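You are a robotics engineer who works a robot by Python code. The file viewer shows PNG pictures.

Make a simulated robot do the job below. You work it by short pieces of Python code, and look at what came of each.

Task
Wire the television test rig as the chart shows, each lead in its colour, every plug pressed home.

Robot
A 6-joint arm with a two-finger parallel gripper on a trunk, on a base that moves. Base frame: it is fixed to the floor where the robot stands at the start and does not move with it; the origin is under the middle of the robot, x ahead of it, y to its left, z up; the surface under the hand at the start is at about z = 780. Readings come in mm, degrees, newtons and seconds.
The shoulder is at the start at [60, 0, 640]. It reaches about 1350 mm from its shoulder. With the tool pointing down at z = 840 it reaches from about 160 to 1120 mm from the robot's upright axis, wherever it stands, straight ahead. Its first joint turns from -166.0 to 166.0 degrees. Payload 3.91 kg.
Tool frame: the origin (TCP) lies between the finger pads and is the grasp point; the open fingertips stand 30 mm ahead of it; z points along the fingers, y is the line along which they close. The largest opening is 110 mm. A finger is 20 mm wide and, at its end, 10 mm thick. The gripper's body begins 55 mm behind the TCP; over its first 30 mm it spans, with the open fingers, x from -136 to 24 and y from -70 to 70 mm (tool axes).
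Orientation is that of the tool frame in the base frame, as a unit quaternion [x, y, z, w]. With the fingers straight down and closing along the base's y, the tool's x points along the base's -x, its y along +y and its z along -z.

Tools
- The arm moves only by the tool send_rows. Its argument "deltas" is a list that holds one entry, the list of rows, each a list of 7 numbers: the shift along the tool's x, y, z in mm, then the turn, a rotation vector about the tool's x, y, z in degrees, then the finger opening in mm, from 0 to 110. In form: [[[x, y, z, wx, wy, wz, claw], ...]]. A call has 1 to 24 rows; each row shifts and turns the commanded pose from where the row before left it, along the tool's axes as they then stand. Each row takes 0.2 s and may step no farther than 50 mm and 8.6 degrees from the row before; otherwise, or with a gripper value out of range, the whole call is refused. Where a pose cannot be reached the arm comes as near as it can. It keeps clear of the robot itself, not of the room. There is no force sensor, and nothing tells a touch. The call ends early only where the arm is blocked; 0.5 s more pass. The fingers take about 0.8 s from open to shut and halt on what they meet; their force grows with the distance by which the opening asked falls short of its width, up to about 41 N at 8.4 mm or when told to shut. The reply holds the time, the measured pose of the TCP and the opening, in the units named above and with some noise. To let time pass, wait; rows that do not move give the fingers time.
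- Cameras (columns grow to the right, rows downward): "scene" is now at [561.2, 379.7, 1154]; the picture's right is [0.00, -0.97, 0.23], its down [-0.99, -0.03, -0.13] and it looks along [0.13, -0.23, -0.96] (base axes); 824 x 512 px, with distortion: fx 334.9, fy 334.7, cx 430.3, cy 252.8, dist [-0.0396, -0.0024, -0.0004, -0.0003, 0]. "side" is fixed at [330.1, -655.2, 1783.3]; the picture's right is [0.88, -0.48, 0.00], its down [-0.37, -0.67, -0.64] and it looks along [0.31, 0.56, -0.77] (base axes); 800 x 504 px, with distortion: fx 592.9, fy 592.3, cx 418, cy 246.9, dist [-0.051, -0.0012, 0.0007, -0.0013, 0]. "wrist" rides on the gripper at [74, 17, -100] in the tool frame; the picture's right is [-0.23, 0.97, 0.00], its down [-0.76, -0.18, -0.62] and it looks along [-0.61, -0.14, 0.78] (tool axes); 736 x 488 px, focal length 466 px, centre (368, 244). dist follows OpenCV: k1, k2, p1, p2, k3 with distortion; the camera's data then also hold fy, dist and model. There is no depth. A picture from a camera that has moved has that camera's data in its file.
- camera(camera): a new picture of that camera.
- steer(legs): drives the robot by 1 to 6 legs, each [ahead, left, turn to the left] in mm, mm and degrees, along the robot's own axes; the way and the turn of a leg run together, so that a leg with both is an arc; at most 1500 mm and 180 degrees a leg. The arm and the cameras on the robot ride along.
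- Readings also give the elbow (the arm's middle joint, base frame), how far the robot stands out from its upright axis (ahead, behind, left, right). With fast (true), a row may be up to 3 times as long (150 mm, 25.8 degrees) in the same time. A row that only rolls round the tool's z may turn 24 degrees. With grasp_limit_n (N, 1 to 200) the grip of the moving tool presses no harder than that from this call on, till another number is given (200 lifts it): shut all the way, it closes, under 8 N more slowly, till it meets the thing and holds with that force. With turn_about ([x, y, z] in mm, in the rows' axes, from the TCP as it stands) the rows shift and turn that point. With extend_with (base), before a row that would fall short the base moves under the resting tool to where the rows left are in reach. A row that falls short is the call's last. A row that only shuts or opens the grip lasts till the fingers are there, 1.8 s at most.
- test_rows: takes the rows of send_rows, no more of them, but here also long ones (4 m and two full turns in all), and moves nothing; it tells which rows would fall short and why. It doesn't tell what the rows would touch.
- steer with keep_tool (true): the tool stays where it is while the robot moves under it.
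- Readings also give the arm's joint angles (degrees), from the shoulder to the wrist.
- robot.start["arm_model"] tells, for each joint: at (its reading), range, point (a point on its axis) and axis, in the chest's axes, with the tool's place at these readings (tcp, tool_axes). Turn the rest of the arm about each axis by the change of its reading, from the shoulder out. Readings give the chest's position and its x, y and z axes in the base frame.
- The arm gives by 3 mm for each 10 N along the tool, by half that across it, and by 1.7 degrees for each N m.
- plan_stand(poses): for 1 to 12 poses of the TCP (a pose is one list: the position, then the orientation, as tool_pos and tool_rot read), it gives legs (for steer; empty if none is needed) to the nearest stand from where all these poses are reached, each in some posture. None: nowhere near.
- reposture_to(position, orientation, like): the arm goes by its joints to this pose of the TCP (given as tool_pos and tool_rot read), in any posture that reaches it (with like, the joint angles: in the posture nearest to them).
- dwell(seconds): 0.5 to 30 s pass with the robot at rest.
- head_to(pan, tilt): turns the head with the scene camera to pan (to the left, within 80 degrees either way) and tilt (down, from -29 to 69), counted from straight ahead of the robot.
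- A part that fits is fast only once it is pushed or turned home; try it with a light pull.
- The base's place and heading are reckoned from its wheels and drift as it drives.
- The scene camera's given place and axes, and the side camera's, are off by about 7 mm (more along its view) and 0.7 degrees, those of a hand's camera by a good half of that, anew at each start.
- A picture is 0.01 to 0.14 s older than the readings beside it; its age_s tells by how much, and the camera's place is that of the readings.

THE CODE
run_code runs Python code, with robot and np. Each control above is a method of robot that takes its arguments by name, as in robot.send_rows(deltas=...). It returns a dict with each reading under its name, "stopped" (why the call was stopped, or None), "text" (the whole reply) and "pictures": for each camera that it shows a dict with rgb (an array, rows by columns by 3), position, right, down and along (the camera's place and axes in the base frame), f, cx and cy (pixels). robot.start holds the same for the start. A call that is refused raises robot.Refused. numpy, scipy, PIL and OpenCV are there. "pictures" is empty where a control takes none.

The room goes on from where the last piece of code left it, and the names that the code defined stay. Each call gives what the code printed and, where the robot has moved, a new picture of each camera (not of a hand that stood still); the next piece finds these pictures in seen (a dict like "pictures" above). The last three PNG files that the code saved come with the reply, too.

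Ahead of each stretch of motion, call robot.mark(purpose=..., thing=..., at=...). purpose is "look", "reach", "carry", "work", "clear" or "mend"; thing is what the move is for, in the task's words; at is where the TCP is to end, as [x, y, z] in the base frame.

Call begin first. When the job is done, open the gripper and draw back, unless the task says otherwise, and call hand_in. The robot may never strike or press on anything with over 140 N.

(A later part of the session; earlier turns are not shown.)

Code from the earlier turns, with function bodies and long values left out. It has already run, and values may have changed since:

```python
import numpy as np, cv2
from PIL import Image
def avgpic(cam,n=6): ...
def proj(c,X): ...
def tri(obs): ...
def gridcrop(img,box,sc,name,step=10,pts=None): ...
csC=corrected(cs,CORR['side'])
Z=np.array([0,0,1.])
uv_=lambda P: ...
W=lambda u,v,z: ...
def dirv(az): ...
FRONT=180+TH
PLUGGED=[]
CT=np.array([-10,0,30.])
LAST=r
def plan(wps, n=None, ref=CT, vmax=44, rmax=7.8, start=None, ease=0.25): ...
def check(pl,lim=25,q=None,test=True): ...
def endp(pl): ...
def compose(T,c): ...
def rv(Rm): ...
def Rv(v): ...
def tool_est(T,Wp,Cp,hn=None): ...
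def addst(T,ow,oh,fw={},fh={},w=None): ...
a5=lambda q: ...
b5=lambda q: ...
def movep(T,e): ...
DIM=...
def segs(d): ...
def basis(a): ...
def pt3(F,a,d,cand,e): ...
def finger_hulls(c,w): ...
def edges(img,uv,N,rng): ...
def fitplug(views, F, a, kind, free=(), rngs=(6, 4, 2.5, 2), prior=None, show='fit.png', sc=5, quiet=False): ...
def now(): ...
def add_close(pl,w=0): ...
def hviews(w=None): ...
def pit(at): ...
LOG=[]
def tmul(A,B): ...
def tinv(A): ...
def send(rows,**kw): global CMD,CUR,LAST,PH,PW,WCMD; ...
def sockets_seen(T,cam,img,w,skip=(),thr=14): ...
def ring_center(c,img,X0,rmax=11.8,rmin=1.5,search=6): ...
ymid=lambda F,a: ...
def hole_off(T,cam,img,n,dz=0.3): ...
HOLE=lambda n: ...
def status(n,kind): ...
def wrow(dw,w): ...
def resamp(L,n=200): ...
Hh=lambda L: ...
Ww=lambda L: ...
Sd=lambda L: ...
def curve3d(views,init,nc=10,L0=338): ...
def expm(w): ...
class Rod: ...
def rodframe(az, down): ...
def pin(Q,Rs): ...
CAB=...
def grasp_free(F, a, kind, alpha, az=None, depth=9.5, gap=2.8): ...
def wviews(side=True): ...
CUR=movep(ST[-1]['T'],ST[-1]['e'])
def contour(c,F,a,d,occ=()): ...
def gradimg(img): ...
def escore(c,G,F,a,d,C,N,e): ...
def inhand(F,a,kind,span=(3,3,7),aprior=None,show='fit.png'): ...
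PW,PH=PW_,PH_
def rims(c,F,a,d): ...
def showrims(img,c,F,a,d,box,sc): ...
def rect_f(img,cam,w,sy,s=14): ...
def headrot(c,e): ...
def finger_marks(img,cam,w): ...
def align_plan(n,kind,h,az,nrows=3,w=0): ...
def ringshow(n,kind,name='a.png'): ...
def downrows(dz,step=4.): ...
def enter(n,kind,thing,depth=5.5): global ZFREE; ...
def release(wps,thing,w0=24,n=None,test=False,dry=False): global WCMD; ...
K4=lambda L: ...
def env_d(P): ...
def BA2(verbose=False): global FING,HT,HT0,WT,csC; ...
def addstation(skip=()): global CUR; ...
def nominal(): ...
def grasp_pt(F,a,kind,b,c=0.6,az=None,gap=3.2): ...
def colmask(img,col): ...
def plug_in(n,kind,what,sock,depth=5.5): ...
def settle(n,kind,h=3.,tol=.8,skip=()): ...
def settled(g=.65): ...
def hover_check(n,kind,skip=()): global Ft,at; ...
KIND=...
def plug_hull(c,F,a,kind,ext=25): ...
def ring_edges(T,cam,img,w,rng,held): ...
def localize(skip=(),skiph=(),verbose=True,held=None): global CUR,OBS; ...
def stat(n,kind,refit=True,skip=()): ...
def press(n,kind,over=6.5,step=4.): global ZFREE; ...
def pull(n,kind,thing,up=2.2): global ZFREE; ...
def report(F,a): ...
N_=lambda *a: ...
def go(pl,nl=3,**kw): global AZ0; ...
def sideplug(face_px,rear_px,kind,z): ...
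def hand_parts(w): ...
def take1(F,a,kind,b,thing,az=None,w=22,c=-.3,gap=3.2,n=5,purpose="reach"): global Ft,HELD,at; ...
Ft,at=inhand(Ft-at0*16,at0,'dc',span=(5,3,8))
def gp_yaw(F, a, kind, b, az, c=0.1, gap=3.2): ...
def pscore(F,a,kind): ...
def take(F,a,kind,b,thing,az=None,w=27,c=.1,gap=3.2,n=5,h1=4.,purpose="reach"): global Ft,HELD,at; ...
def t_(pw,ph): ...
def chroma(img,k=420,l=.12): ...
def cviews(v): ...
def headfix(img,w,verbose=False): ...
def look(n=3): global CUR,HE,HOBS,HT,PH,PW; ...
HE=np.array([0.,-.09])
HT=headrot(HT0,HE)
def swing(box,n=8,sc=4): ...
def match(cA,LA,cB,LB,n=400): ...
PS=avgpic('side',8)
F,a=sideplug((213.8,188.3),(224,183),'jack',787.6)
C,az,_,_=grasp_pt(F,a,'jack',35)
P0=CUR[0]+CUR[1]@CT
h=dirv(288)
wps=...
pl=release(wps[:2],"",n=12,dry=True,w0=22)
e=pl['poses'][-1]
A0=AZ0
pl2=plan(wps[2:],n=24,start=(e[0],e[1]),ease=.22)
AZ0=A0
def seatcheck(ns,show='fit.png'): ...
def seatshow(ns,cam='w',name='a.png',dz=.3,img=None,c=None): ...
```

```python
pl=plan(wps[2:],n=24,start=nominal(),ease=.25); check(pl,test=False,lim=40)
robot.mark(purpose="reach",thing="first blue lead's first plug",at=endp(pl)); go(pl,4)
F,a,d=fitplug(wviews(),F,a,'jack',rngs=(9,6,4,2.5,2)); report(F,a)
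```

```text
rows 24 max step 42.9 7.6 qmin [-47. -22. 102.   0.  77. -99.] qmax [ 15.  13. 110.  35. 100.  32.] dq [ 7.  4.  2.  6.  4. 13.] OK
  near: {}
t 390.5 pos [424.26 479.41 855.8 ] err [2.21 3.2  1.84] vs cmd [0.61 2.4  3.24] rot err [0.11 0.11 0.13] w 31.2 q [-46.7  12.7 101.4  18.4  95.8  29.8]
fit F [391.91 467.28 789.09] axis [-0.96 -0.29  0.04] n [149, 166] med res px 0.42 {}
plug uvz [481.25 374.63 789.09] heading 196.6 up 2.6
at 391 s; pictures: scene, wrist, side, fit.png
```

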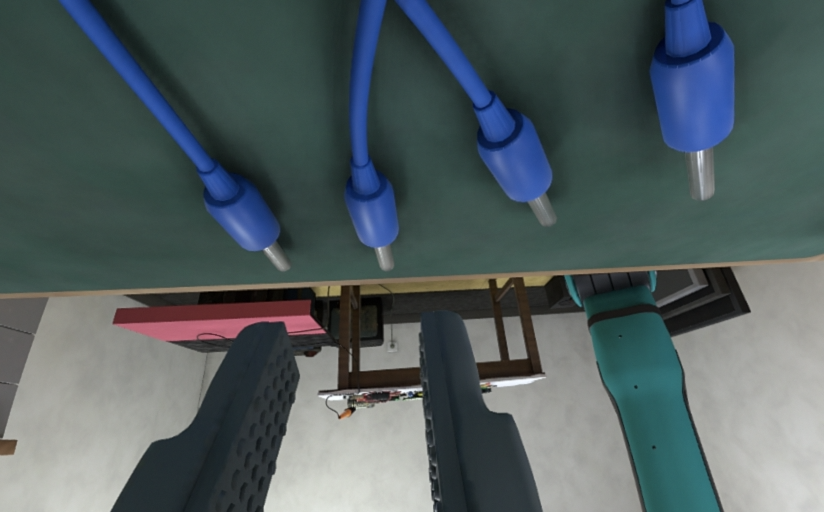

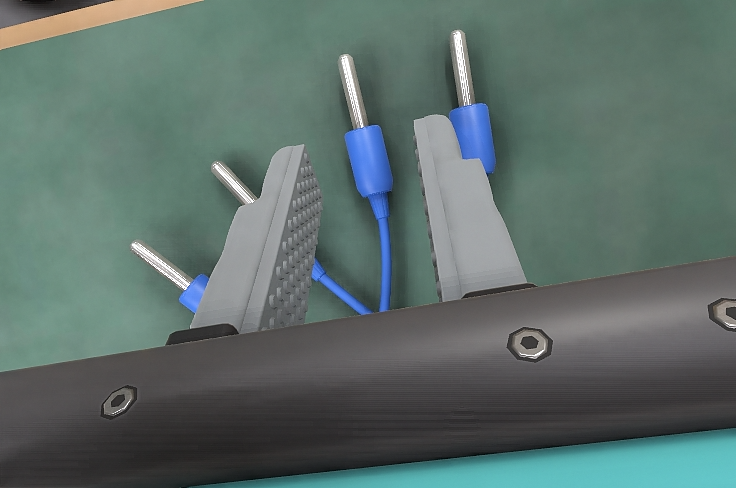

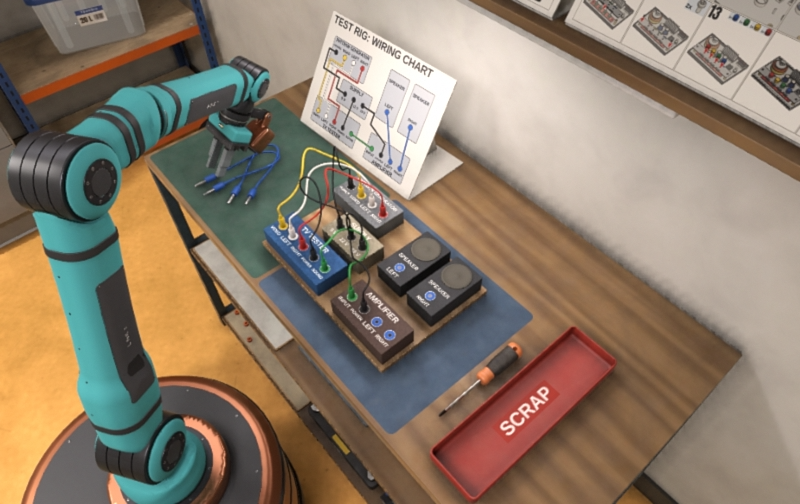

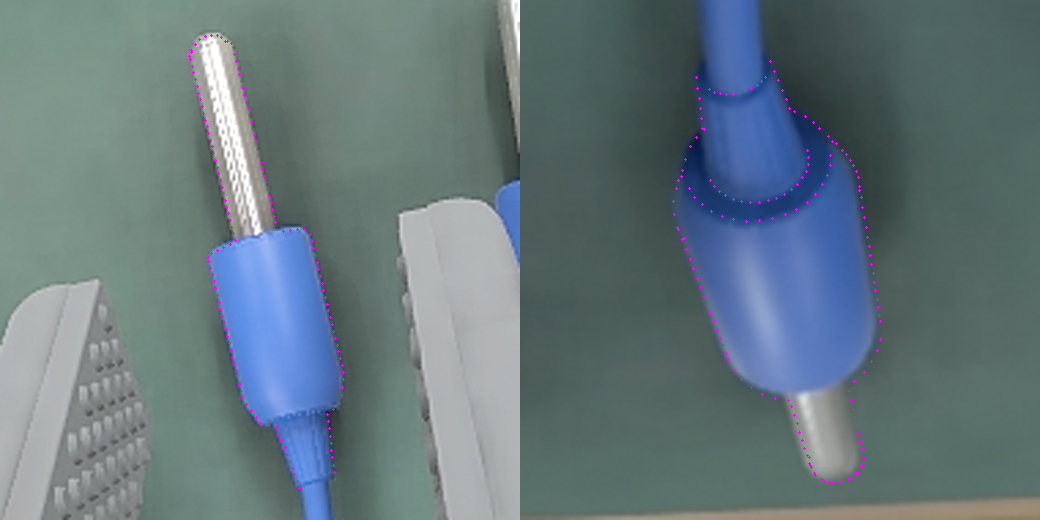

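```python
F2,a2,_=fitplug(cviews(wviews()),F-Z*1,N_(a[0],a[1],0),'jack',rngs=(4,2.5,2,1.5),show=None); report(F2,a2)
F=(F+F2)/2; a=(a+a2); a/=np.linalg.norm(a)
take(F,a,'jack',36,"first blue lead's first plug",w=28,c=0.2)
```

```text
fit F [392.14 467.39 789.38] axis [-0.96 -0.28  0.05] n [149, 166] med res px 0.32 {}
plug uvz [481.5  374.69 789.38] heading 196.5 up 2.8
rows 5 max step 10.5 0.8 qmin [-47.  13. 102.  17.  93.  27.] qmax [-47.  15. 104.  18.  96.  29.] dq [0. 0. 1. 0. 1. 1.] OK
  near: {('finger', 'table'): (np.float64(5.3), 4)}
t 392.0 pos [419.58 474.65 816.03] err [-0.15 -0.92  0.56] vs cmd [-0.28  0.59  3.25] rot err [ 0.04 -0.19 -0.21] w 28.0 q [-47.1  14.  104.3  17.4  93.2  26.7]
seen shift [ 0.35 -0.32  0.36] score 1.62 1.48
last step [ 0.39  0.37 -4.83]
w 12.4
grid [ 8.98  0.   36.54] 56.2 1.51 refined [ 8.86 -0.15 36.82] 55.6 yaw -0.3
corner gap 2.9 depth 5.0
at 393 s; pictures: scene, wrist, side, fit2.png, fit.png
```

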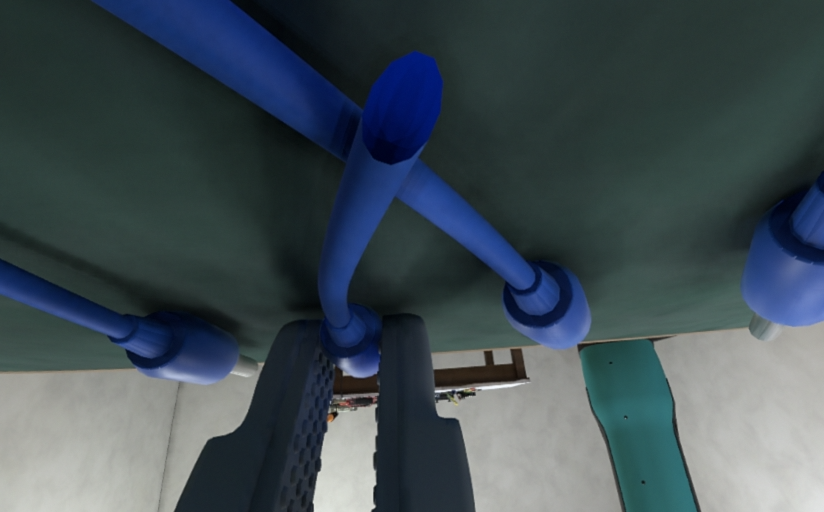

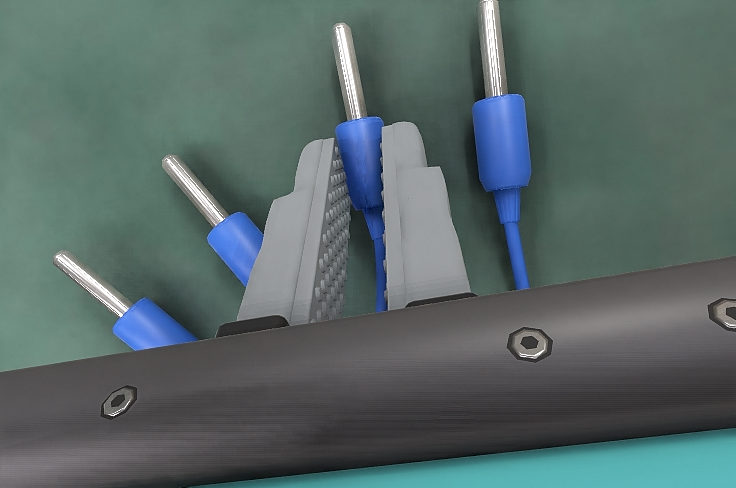

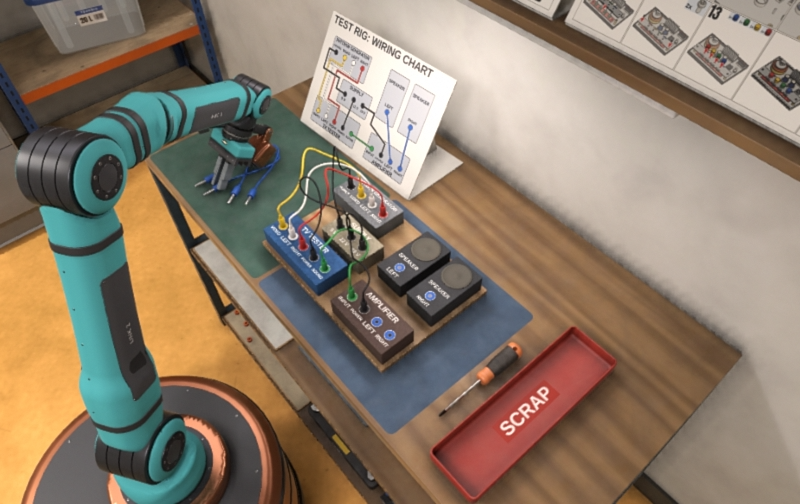

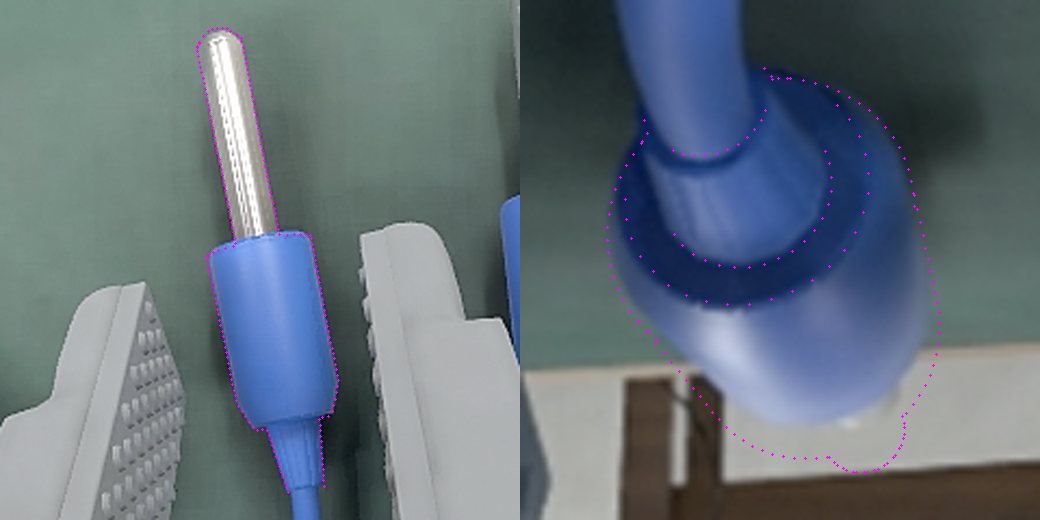

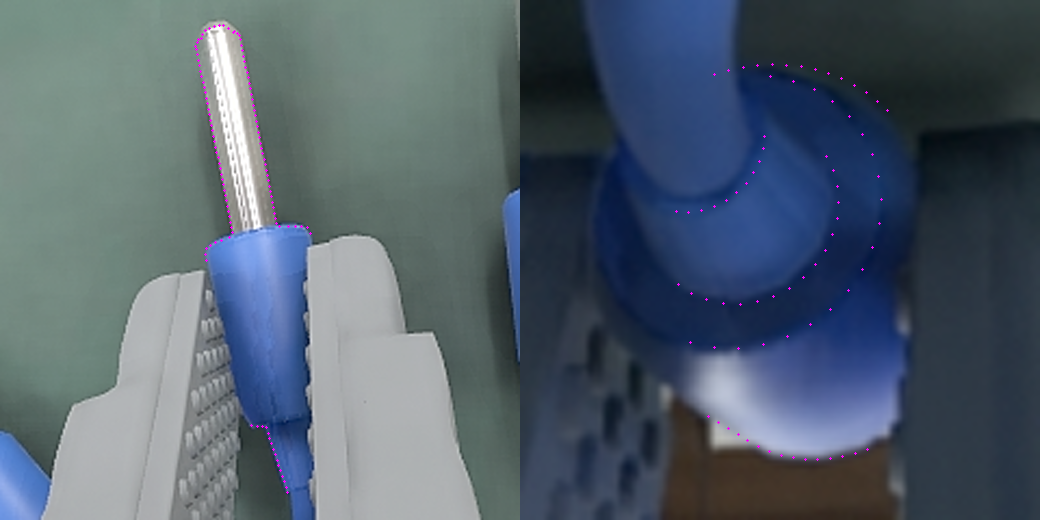

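```python
pt_=pit(at); print(AZ0)
w1=[(W(484,375,830),196,31,0),(W(530,385,930),194,12,0),(W(610,410,1040),191,-12,0),(W(630,425,1130),189,-28,0),(W(590,410,1185),188,-33,0)]
pl=plan(w1,ref=Ft,n=24,start=nominal(),ease=.28); check(pl,test=False,lim=40)
robot.mark(purpose="carry",thing="first blue lead, first plug to the amplifier's LEFT socket",at=endp(pl)); go(pl,1)
```

```text
196.54800448889358
rows 24 max step 26.6 4.7 qmin [-59.   2.  75. -25.  79.  27.] qmax [-47.  15. 104.  17.  93.  50.] dq [1. 1. 2. 4. 1. 2.] OK
  near: {('finger', 'table'): (np.float64(1.8), 0), ('head', 'table'): (np.float64(11.7), 0)}
head fix doubtful [ 0.55 -0.01] 1.2700000000000058
t 397.8 pos [ 481.24  524.8  1221.76] err [2.95 1.72 1.06] vs cmd [1.35 0.92 2.46] rot err [-0.05  0.3   0.12] w 0.0 q [-58.7   2.3  75.  -25.   81.2  49.7]
at 398 s; pictures: scene, wrist, side
```

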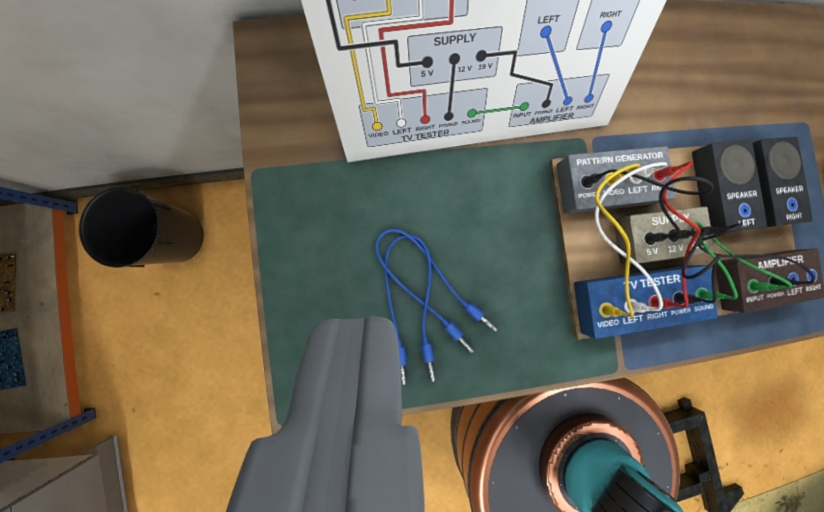

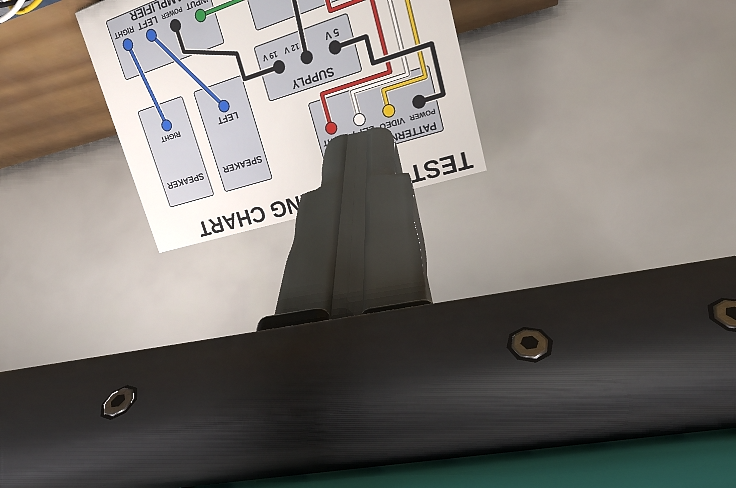

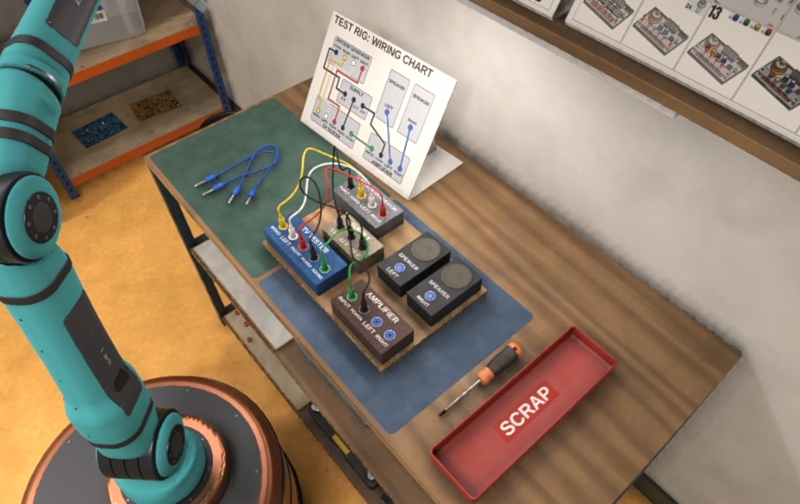

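```python
HELD=None; PS0=PS; PS=avgpic('side',8)
Image.fromarray(np.vstack([gridcrop(PS0['rgb'],(185,135,295,215),7,None),gridcrop(PS['rgb'],(185,135,295,215),7,None)])).save('a.png')
PH=avgpic('scene',5); gridcrop(PH['rgb'],(360,215,510,395),6,'b.png')
F1,a1=sideplug((213.8,188.3),(224,183),'jack',787.6)
for l in LOG[-4:]: print(uv_(l[2][0]+l[2][1]@CT), l[2][0]-l[1][0], rv(l[2][1]@l[1][1].T))
print(np.round(pl['rows'][:4],2))
```

```text
plug uvz [482.41 377.99 787.6 ] heading 193.5 up -0.0
[506.36 379.51 825.5 ] [0.61 2.4  3.24] [0.11 0.11 0.13]
[500.43 375.32 785.85] [-0.28  0.59  3.25] [ 0.15 -0.08 -0.09]
[501.15 376.04 781.98] [-0.06  1.06  4.19] [ 0.19  0.03 -0.1 ]
[ 605.23  410.4  1201.92] [1.35 0.92 2.46] [-0.05  0.3   0.12]
[[  1.59   0.06  -2.1   -0.02  -0.22   0.01   0.  ]
 [  3.87   0.16  -5.33  -0.04  -0.58   0.03   0.  ]
 [  5.86   0.29  -8.77  -0.07  -1.     0.05   0.  ]
 [  7.48   0.48 -12.43  -0.11  -1.52   0.09   0.  ]]
at 398 s; pictures: a.png, b.png
```

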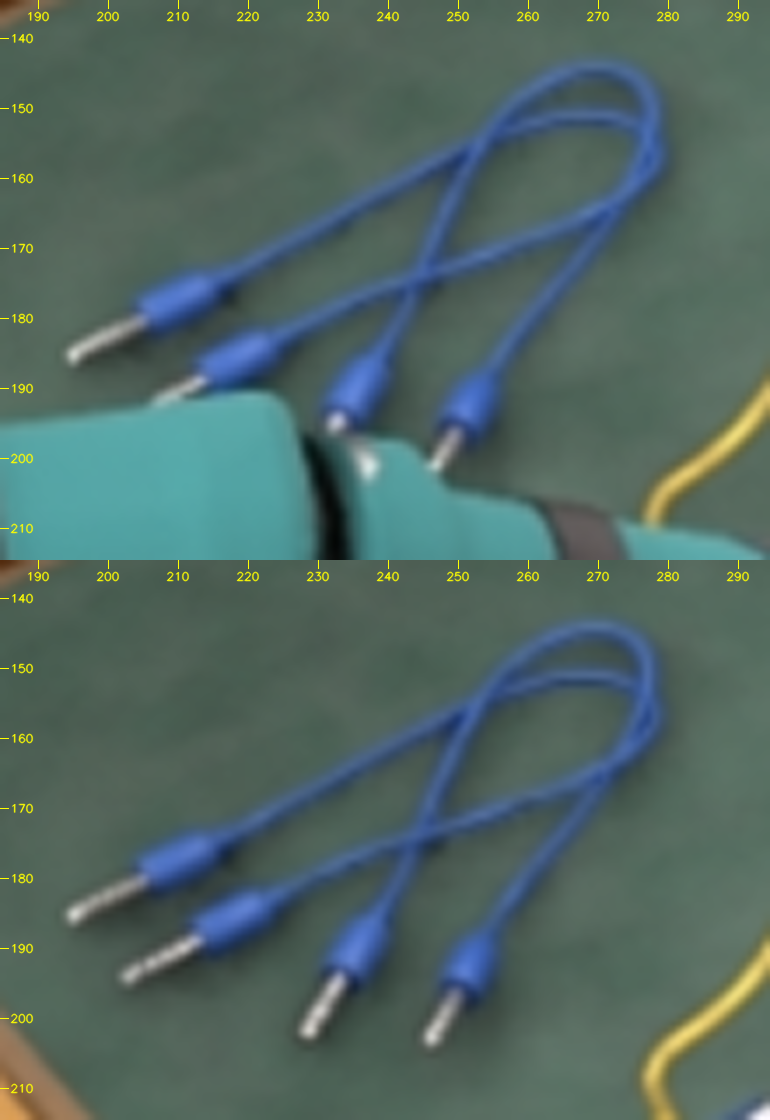

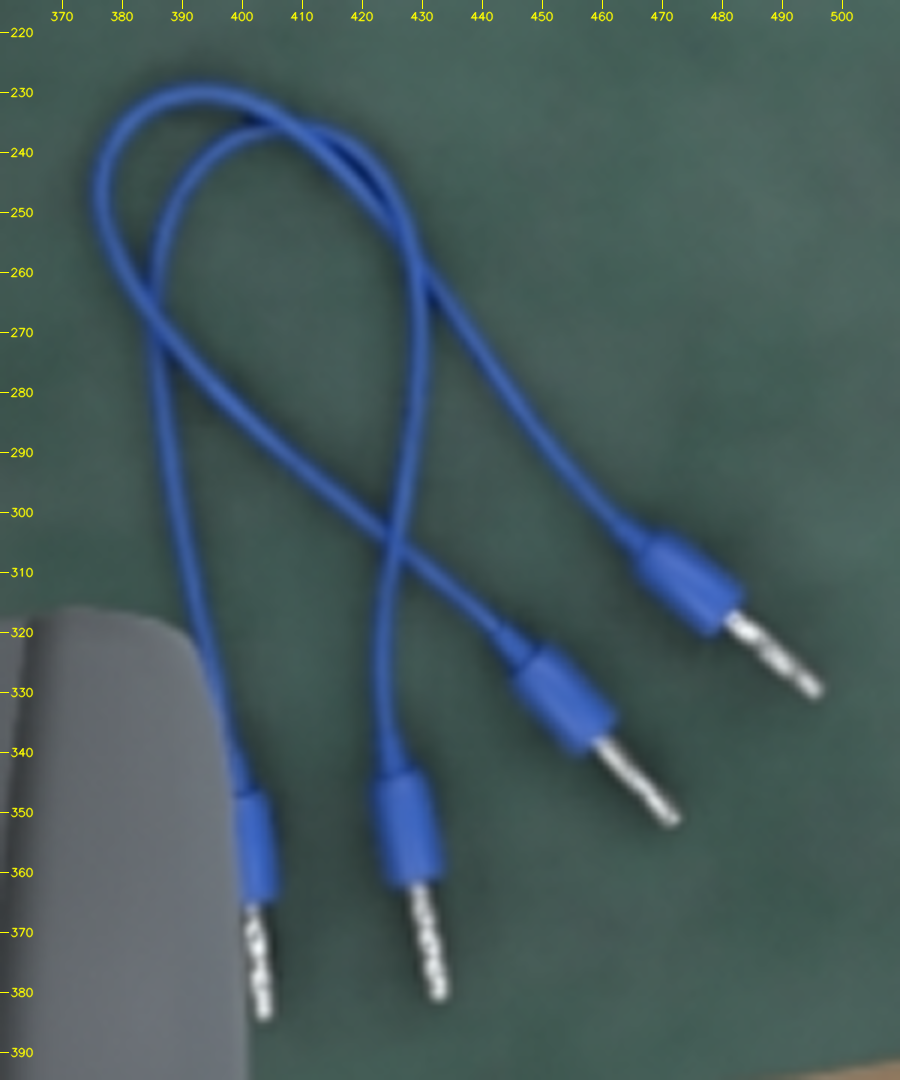

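```python
F=W(481.5,375.5,787.4); a=dirv(196)
C,az,_,_=grasp_pt(F,a,'jack',34); print(uv_(C),az)
pl=plan([(W(545,390,1000),193,5,24),(C+Z*36,az,34,30)],n=18,start=nominal(),ease=.3); check(pl,test=False,lim=40)
robot.mark(purpose="mend",thing="first blue lead's first plug, which slipped out",at=endp(pl)); go(pl,5)
F,a,d=fitplug(cviews(wviews()),F,a,'jack',rngs=(7,5,3,2,1.5)); report(F,a); print(HE)
```

```text
[501.24 376.84 780.45] 196.0
rows 18 max step 31.4 5.6 qmin [-59.   2.  75. -25.  81.  28.] qmax [-47.  13. 102.  17.  95.  50.] dq [1. 1. 2. 4. 1. 2.] OK
  near: {('finger', 'table'): (np.float64(36.5), 17)}
t 401.7 pos [419.47 476.72 849.61] err [0.33 0.74 2.7 ] vs cmd [-1.27 -0.06  4.1 ] rot err [ 0.37 -0.03 -0.08] w 29.4 q [-47.3  12.3 102.4  17.1  94.6  28.1]
fit F [390.27 468.   789.46] axis [-0.96 -0.29  0.07] n [154, 172] med res px 0.24 {}
plug uvz [479.8  375.67 789.46] heading 196.7 up 3.8
[-0.1 -0.1]
at 402 s; pictures: scene, wrist, side, fit.png
```

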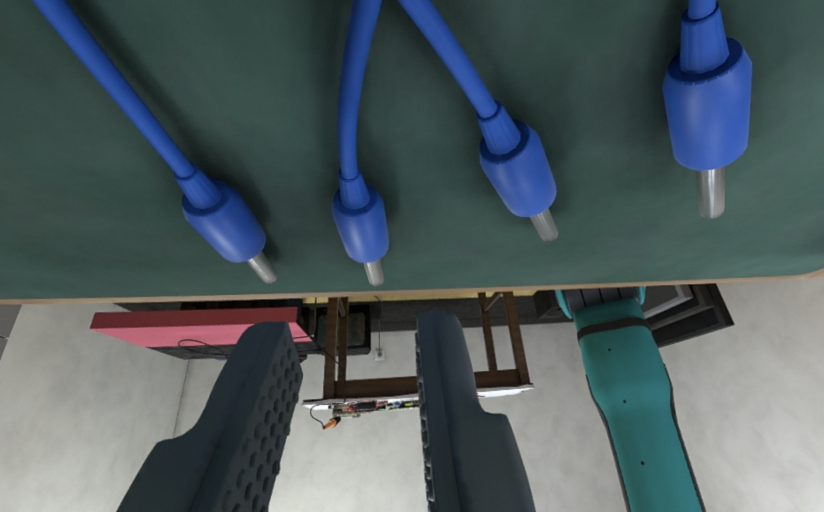

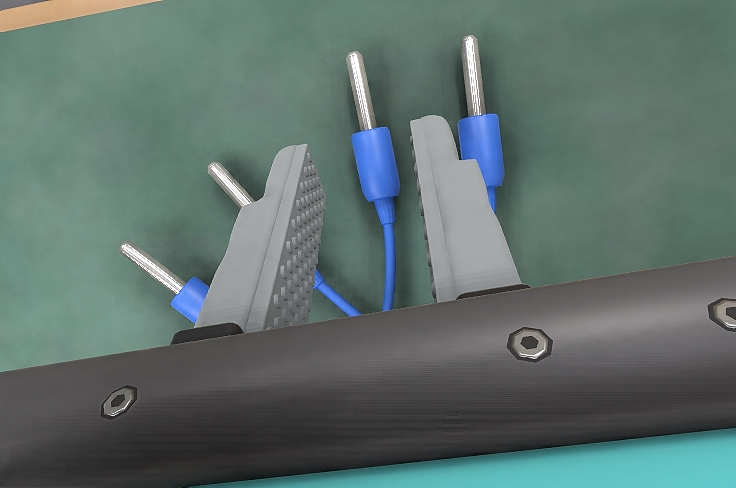

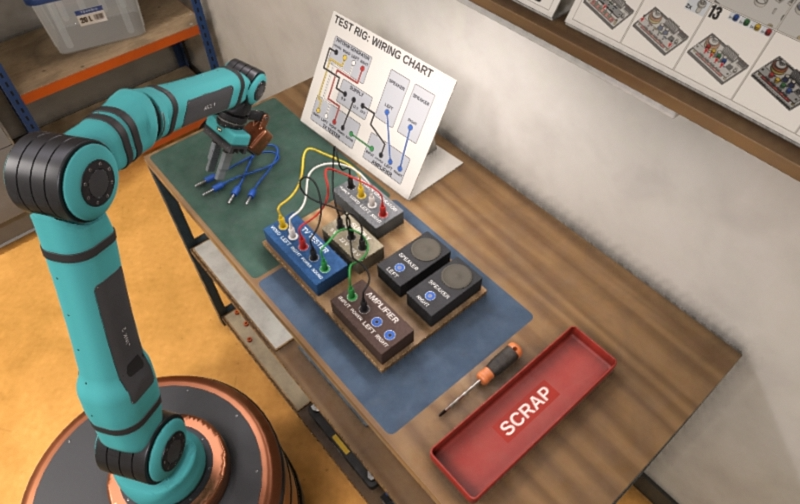

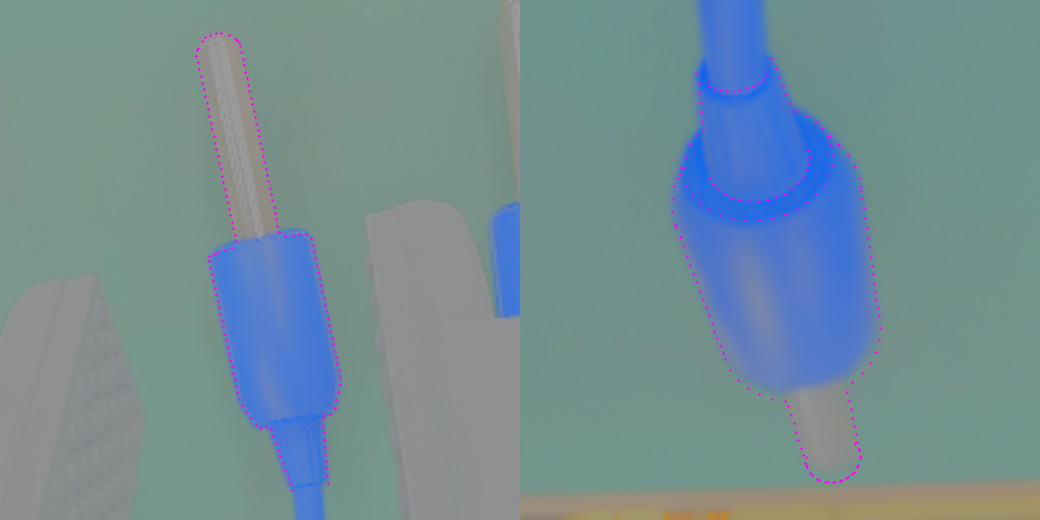

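```python
cH=compose(CUR,HT); cW=compose(CUR,WT)
tip=tri([(cW,(354,53)),(cH,(376,282))]); rear=tri([(cW,(388,222)),(cH,(349,175))]); print(tip,rear)
b=35; a2=N_(a[0],a[1],0); a2/=np.linalg.norm(a2)
C=F-a2*(20*np.cos(np.radians(b))+2.6); C[2]=780.4; az=196.6
pl=plan([(C+Z*2,az,b,28)],n=5,start=settled(.3)); check(pl,test=False,lim=12)
robot.mark(purpose="mend",thing="first blue lead's first plug, which slipped out",at=endp(pl)); go(pl,3)
F2,a2,_=fitplug(cviews(wviews()),F,a,'jack',rngs=(10,7,4,2.5,2,1.5)); report(F2,a2)
Cn=CUR[0]+CUR[1]@CT; print('corner',uv_(Cn),'behind face',(F2-Cn)@a2,'below axis',(F2-a2*19-Cn)[2],'lateral',(F2-a2*15-Cn)@CUR[1][:,1])
```

```text
(array([361.88, 459.92, 790.77]), [[0.0, -0.0], [0.0, 0.0]]) (array([423.47, 477.95, 787.7 ]), [[0.2, 0.0], [0.3, 0.1]])
rows 5 max step 9.5 0.4 qmin [-47.  13. 102.  17.  92.  27.] qmax [-47.  14. 104.  17.  94.  28.] dq [0. 0. 1. 0. 1. 0.] OK
  near: {('finger', 'table'): (np.float64(2.4), 4)}
t 403.2 pos [419.88 478.89 813.15] err [2.79 2.87 0.44] vs cmd [1.43 2.82 3.73] rot err [-0.32 -0.08 -0.13] w 28.6 q [-47.4  14.2 104.2  17.   92.4  27. ]
fit F [390.37 468.3  788.91] axis [-0.96 -0.28  0.07] n [196, 182] med res px 0.44 {}
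plug uvz [479.96 375.94 788.91] heading 196.6 up 3.9
corner [502.05 379.24 782.84] behind face 22.64459116476943 below axis 4.76723260231995 lateral -1.6151814970736995
at 403 s; pictures: scene, wrist, side, fit.png
```

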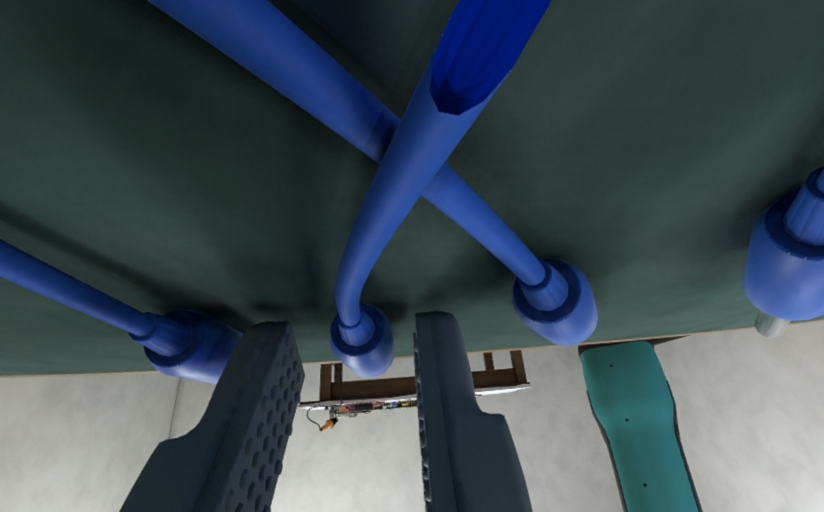

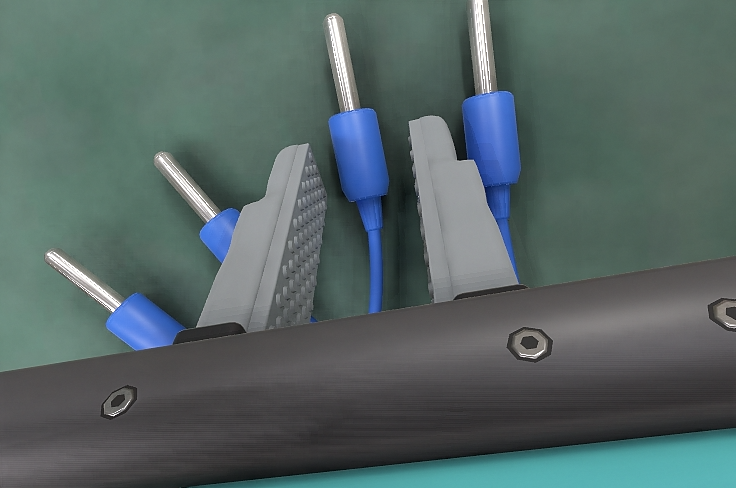

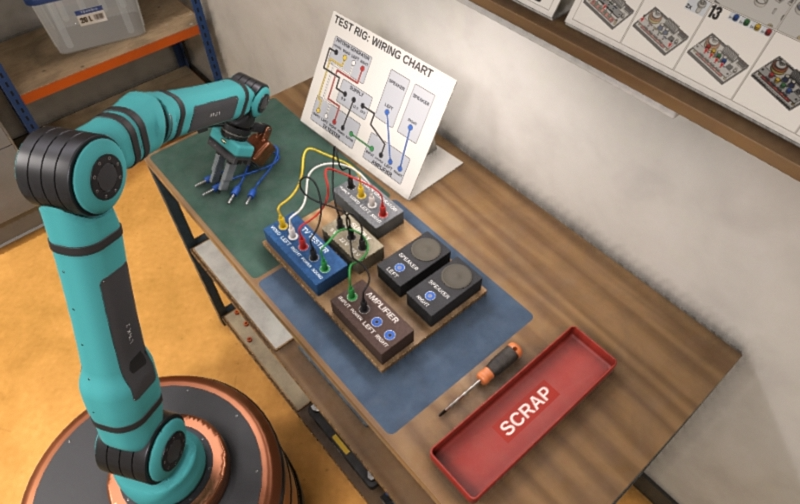

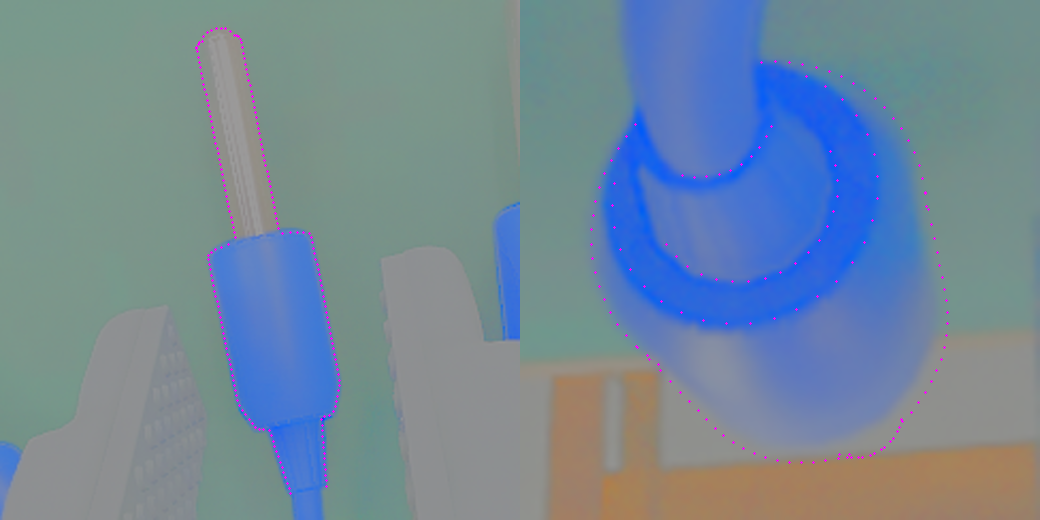

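```python
ah=N_(a2[0],a2[1],0); ah/=np.linalg.norm(ah)
d=ah*3.7-1.6*CUR[1][:,1]-3.3*Z
send([wrow(d,26),wrow([0,0,0],24),[0,0,0,0,0,0,0]]); look(); print(LAST['width'],uv_(CUR[0]+CUR[1]@CT)); HELD='jack'
Ft,at=inhand(N_(10,0,35.5),at,'jack',span=(3.5,3,5)); n_=np.array([at[2],0,-at[0]]); print('corner gap',round((Ft-np.array([10,0,30]))@at,1),'depth',round((Ft-CT)@n_,1))
```

```text
12.7 [498.54 378.25 780.23]
grid [ 9.75  0.   34.97] 55.6 1.45 refined [ 9.71  0.07 34.54] 56.4 yaw 0.6
corner gap 2.3 depth 7.1
at 404 s; pictures: scene, wrist, side, fit.png
```

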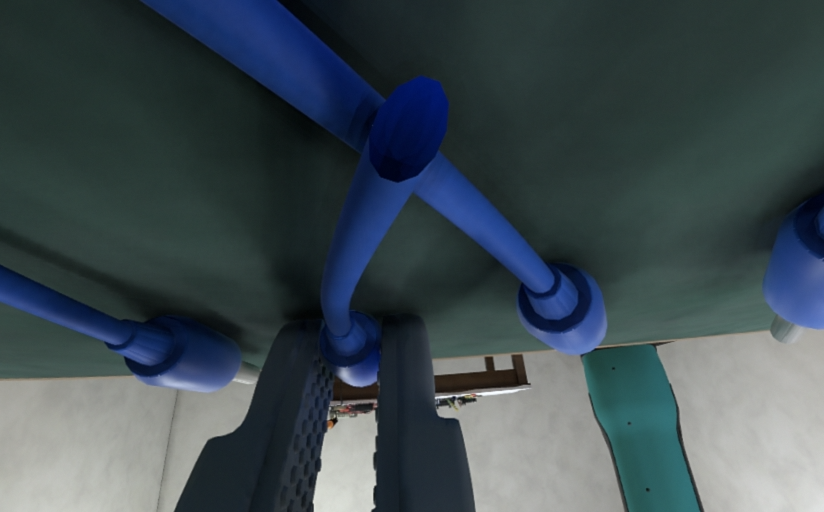

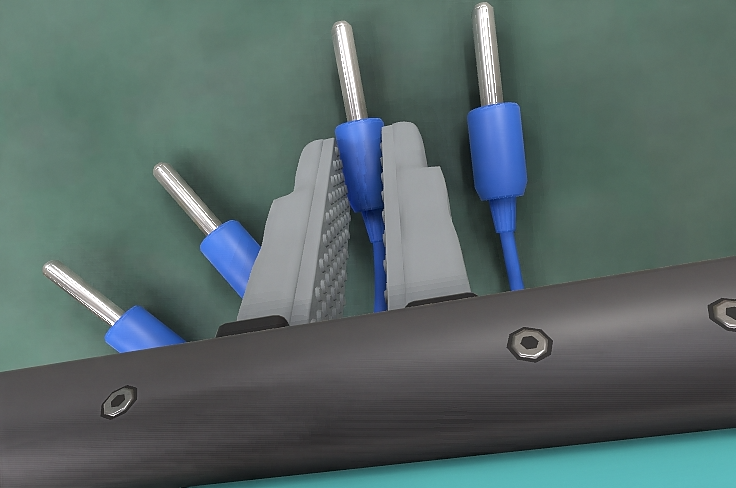

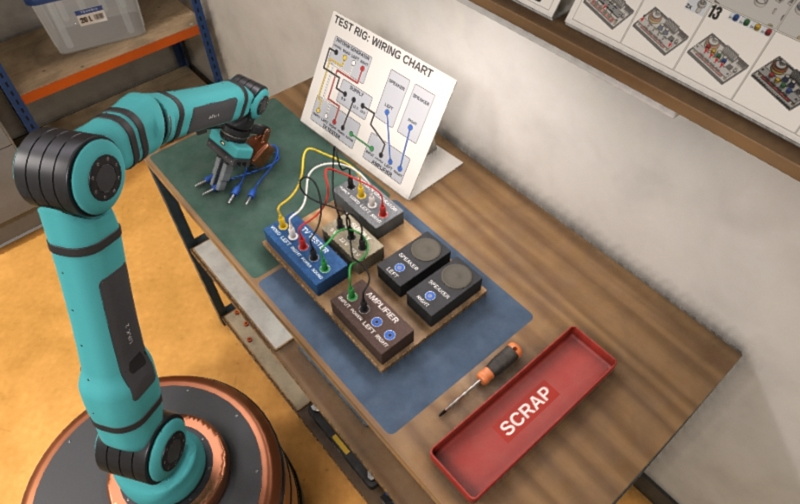

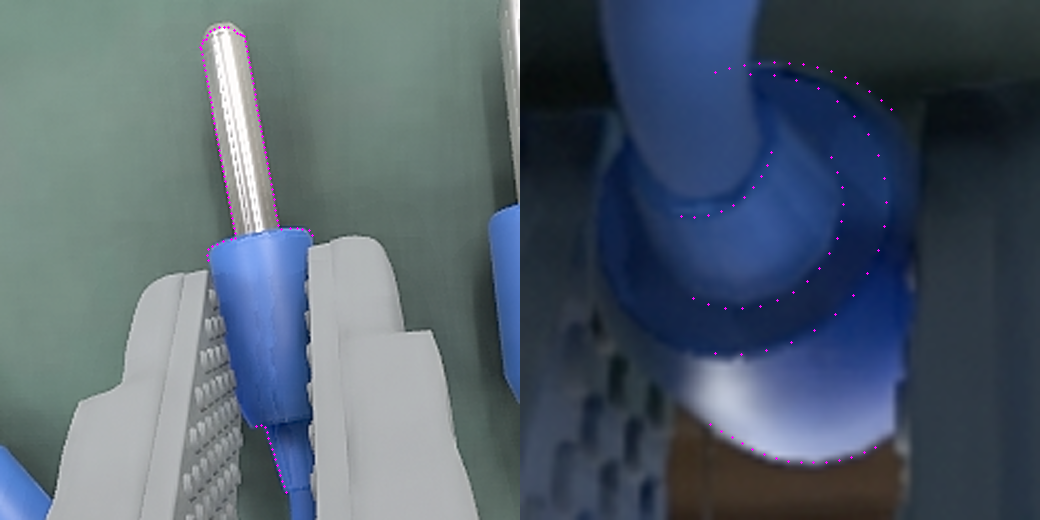

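```python
pt_=pit(at); Fw=uv_(CUR[0]+CUR[1]@Ft); print(Fw)
robot.mark(purpose="carry",thing="first blue lead, first plug to the amplifier's LEFT socket",at=[float(v) for v in CUR[0]+Z*30])
send([wrow([0,0,z],0) for z in (3,7,10,10)]); look(2); print(LAST['width'])
if LAST['width']>9:
    Ft,at=inhand(Ft,at,'jack',span=(2,2,5))
    w1=[(W(495,378,870),195,26,0),(W(540,388,945),194,9,0),(W(610,410,1040),191,-12,0),(W(630,425,1130),189,-28,0),(W(590,410,1185),188,-33,0)]
    pl=plan(w1,ref=Ft,n=22,start=nominal(),ease=.28); check(pl,test=False,lim=40)
    robot.mark(purpose="carry",thing="first blue lead, first plug to the amplifier's LEFT socket",at=endp(pl)); go(pl,1)
```

```text
[479.83 376.96 787.8 ]
12.7
grid [ 9.96  0.07 34.15] 57.9 1.52 refined [10.01  0.12 34.33] 57.7 yaw 0.7
rows 22 max step 27.6 4.9 qmin [-59.   2.  75. -25.  79.  28.] qmax [-48.  13. 103.  17.  95.  50.] dq [1. 1. 3. 4. 2. 2.] OK
  near: {('finger', 'table'): (np.float64(30.0), 0)}
t 410.7 pos [ 481.77  524.8  1222.13] err [1.14 1.66 2.89] vs cmd [-0.46  0.86  4.29] rot err [ 0.21 -0.11  0.13] w 12.7 q [-58.7   2.1  75.3 -25.3  80.8  49.9]
at 412 s; pictures: scene, wrist, side, fit.png
```

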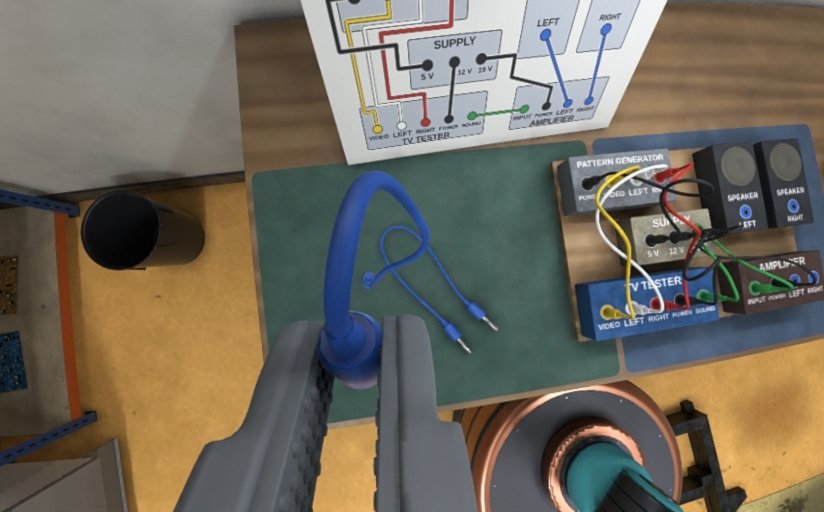

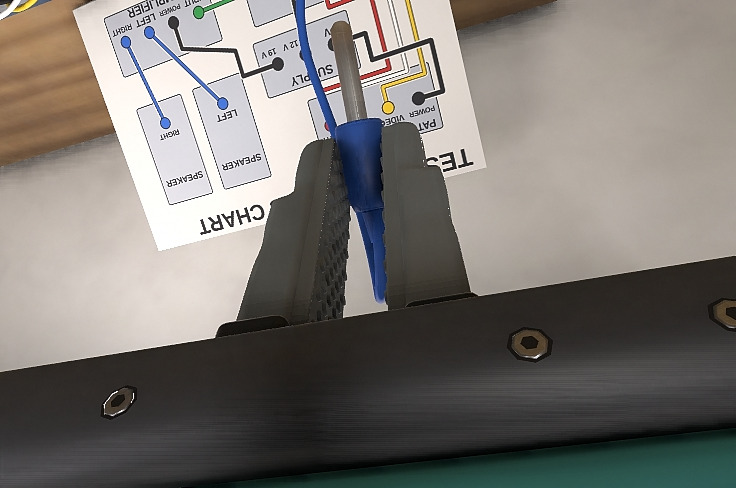

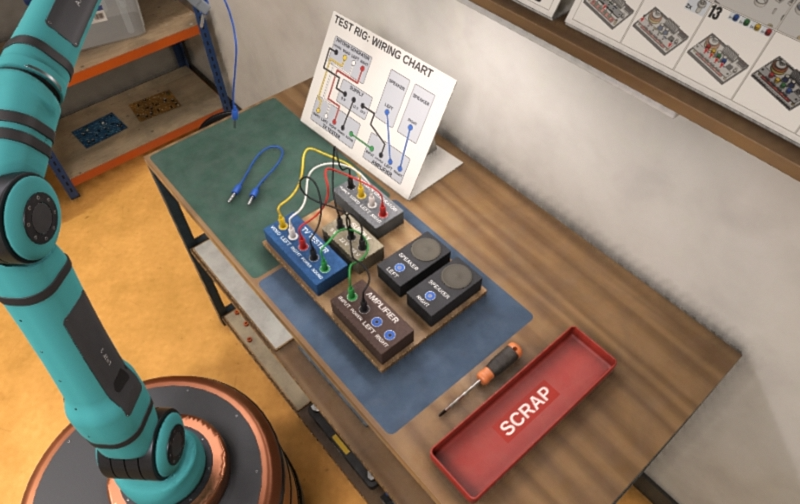

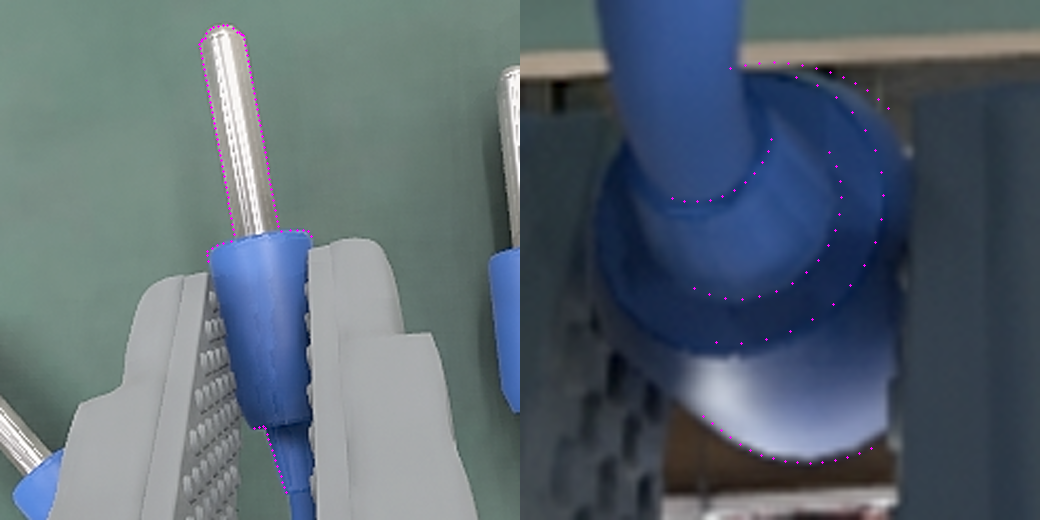

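```python
pt_=pit(at)
X,r_=tri([(csC,(234.5,119)),(compose(CUR,HT),(368,280))]); print(uv_(X),r_)
w1=[(W(470,365,1192),187,-33,0),(W(385,210,1195),187,-33,0),(W(375,20,1198),190,-35,0),(W(385,-150,1200),FRONT,-38,0)]
pl=plan(w1,ref=Ft,n=22,start=nominal(),ease=.3); check(pl,test=False,lim=40)
robot.mark(purpose="carry",thing="first blue lead, first plug to the amplifier's LEFT socket",at=endp(pl)); go(pl,1)
w2=[(W(440,-255,1198),FRONT,-45,0),(W(580,-265,1188),FRONT,-54,0),(W(685,-235,1175),FRONT,pt_,0)]
pl=plan(w2,ref=Ft,n=18,start=nominal(),ease=.48); check(pl,test=False,lim=40)
robot.mark(purpose="carry",thing="first blue lead, first plug to the amplifier's LEFT socket",at=endp(pl)); go(pl,1)
swing((420,225,510,305),n=6,sc=5)
```

```text
[609.27 442.04 892.72] [[1.6, -0.3], [-0.9, 3.1]]
rows 22 max step 42.9 1.1 qmin [-66. -35.  76. -28.  76. -35.] qmax [ 24.   2. 103.  22.  86.  57.] dq [13.  4.  3.  8.  3. 13.] OK
  near: {}
t 417.7 pos [ 396.35  -67.68 1231.19] err [ 1.37  1.08 -2.02] vs cmd [-0.23  0.28 -0.62] rot err [ 0.23  0.13 -0.15] w 12.7 q [ 24.2 -31.4 102.2  21.9  78.  -34.7]
rows 18 max step 37.5 2.7 qmin [ 15. -31.  97.  22.  44. -49.] qmax [ 36. -10. 102.  36.  78. -35.] dq [3. 2. 1. 2. 5. 3.] OK
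  near: {}
t 423.1 pos [ 696.02  -90.64 1202.15] err [0.08 0.46 0.35] vs cmd [-1.52 -0.34  1.75] rot err [ 0.22  0.09 -0.3 ] w 12.7 q [ 15.2 -10.5  96.8  33.6  44.2 -40.6]
at 426 s; pictures: scene, wrist, side, a.png
```

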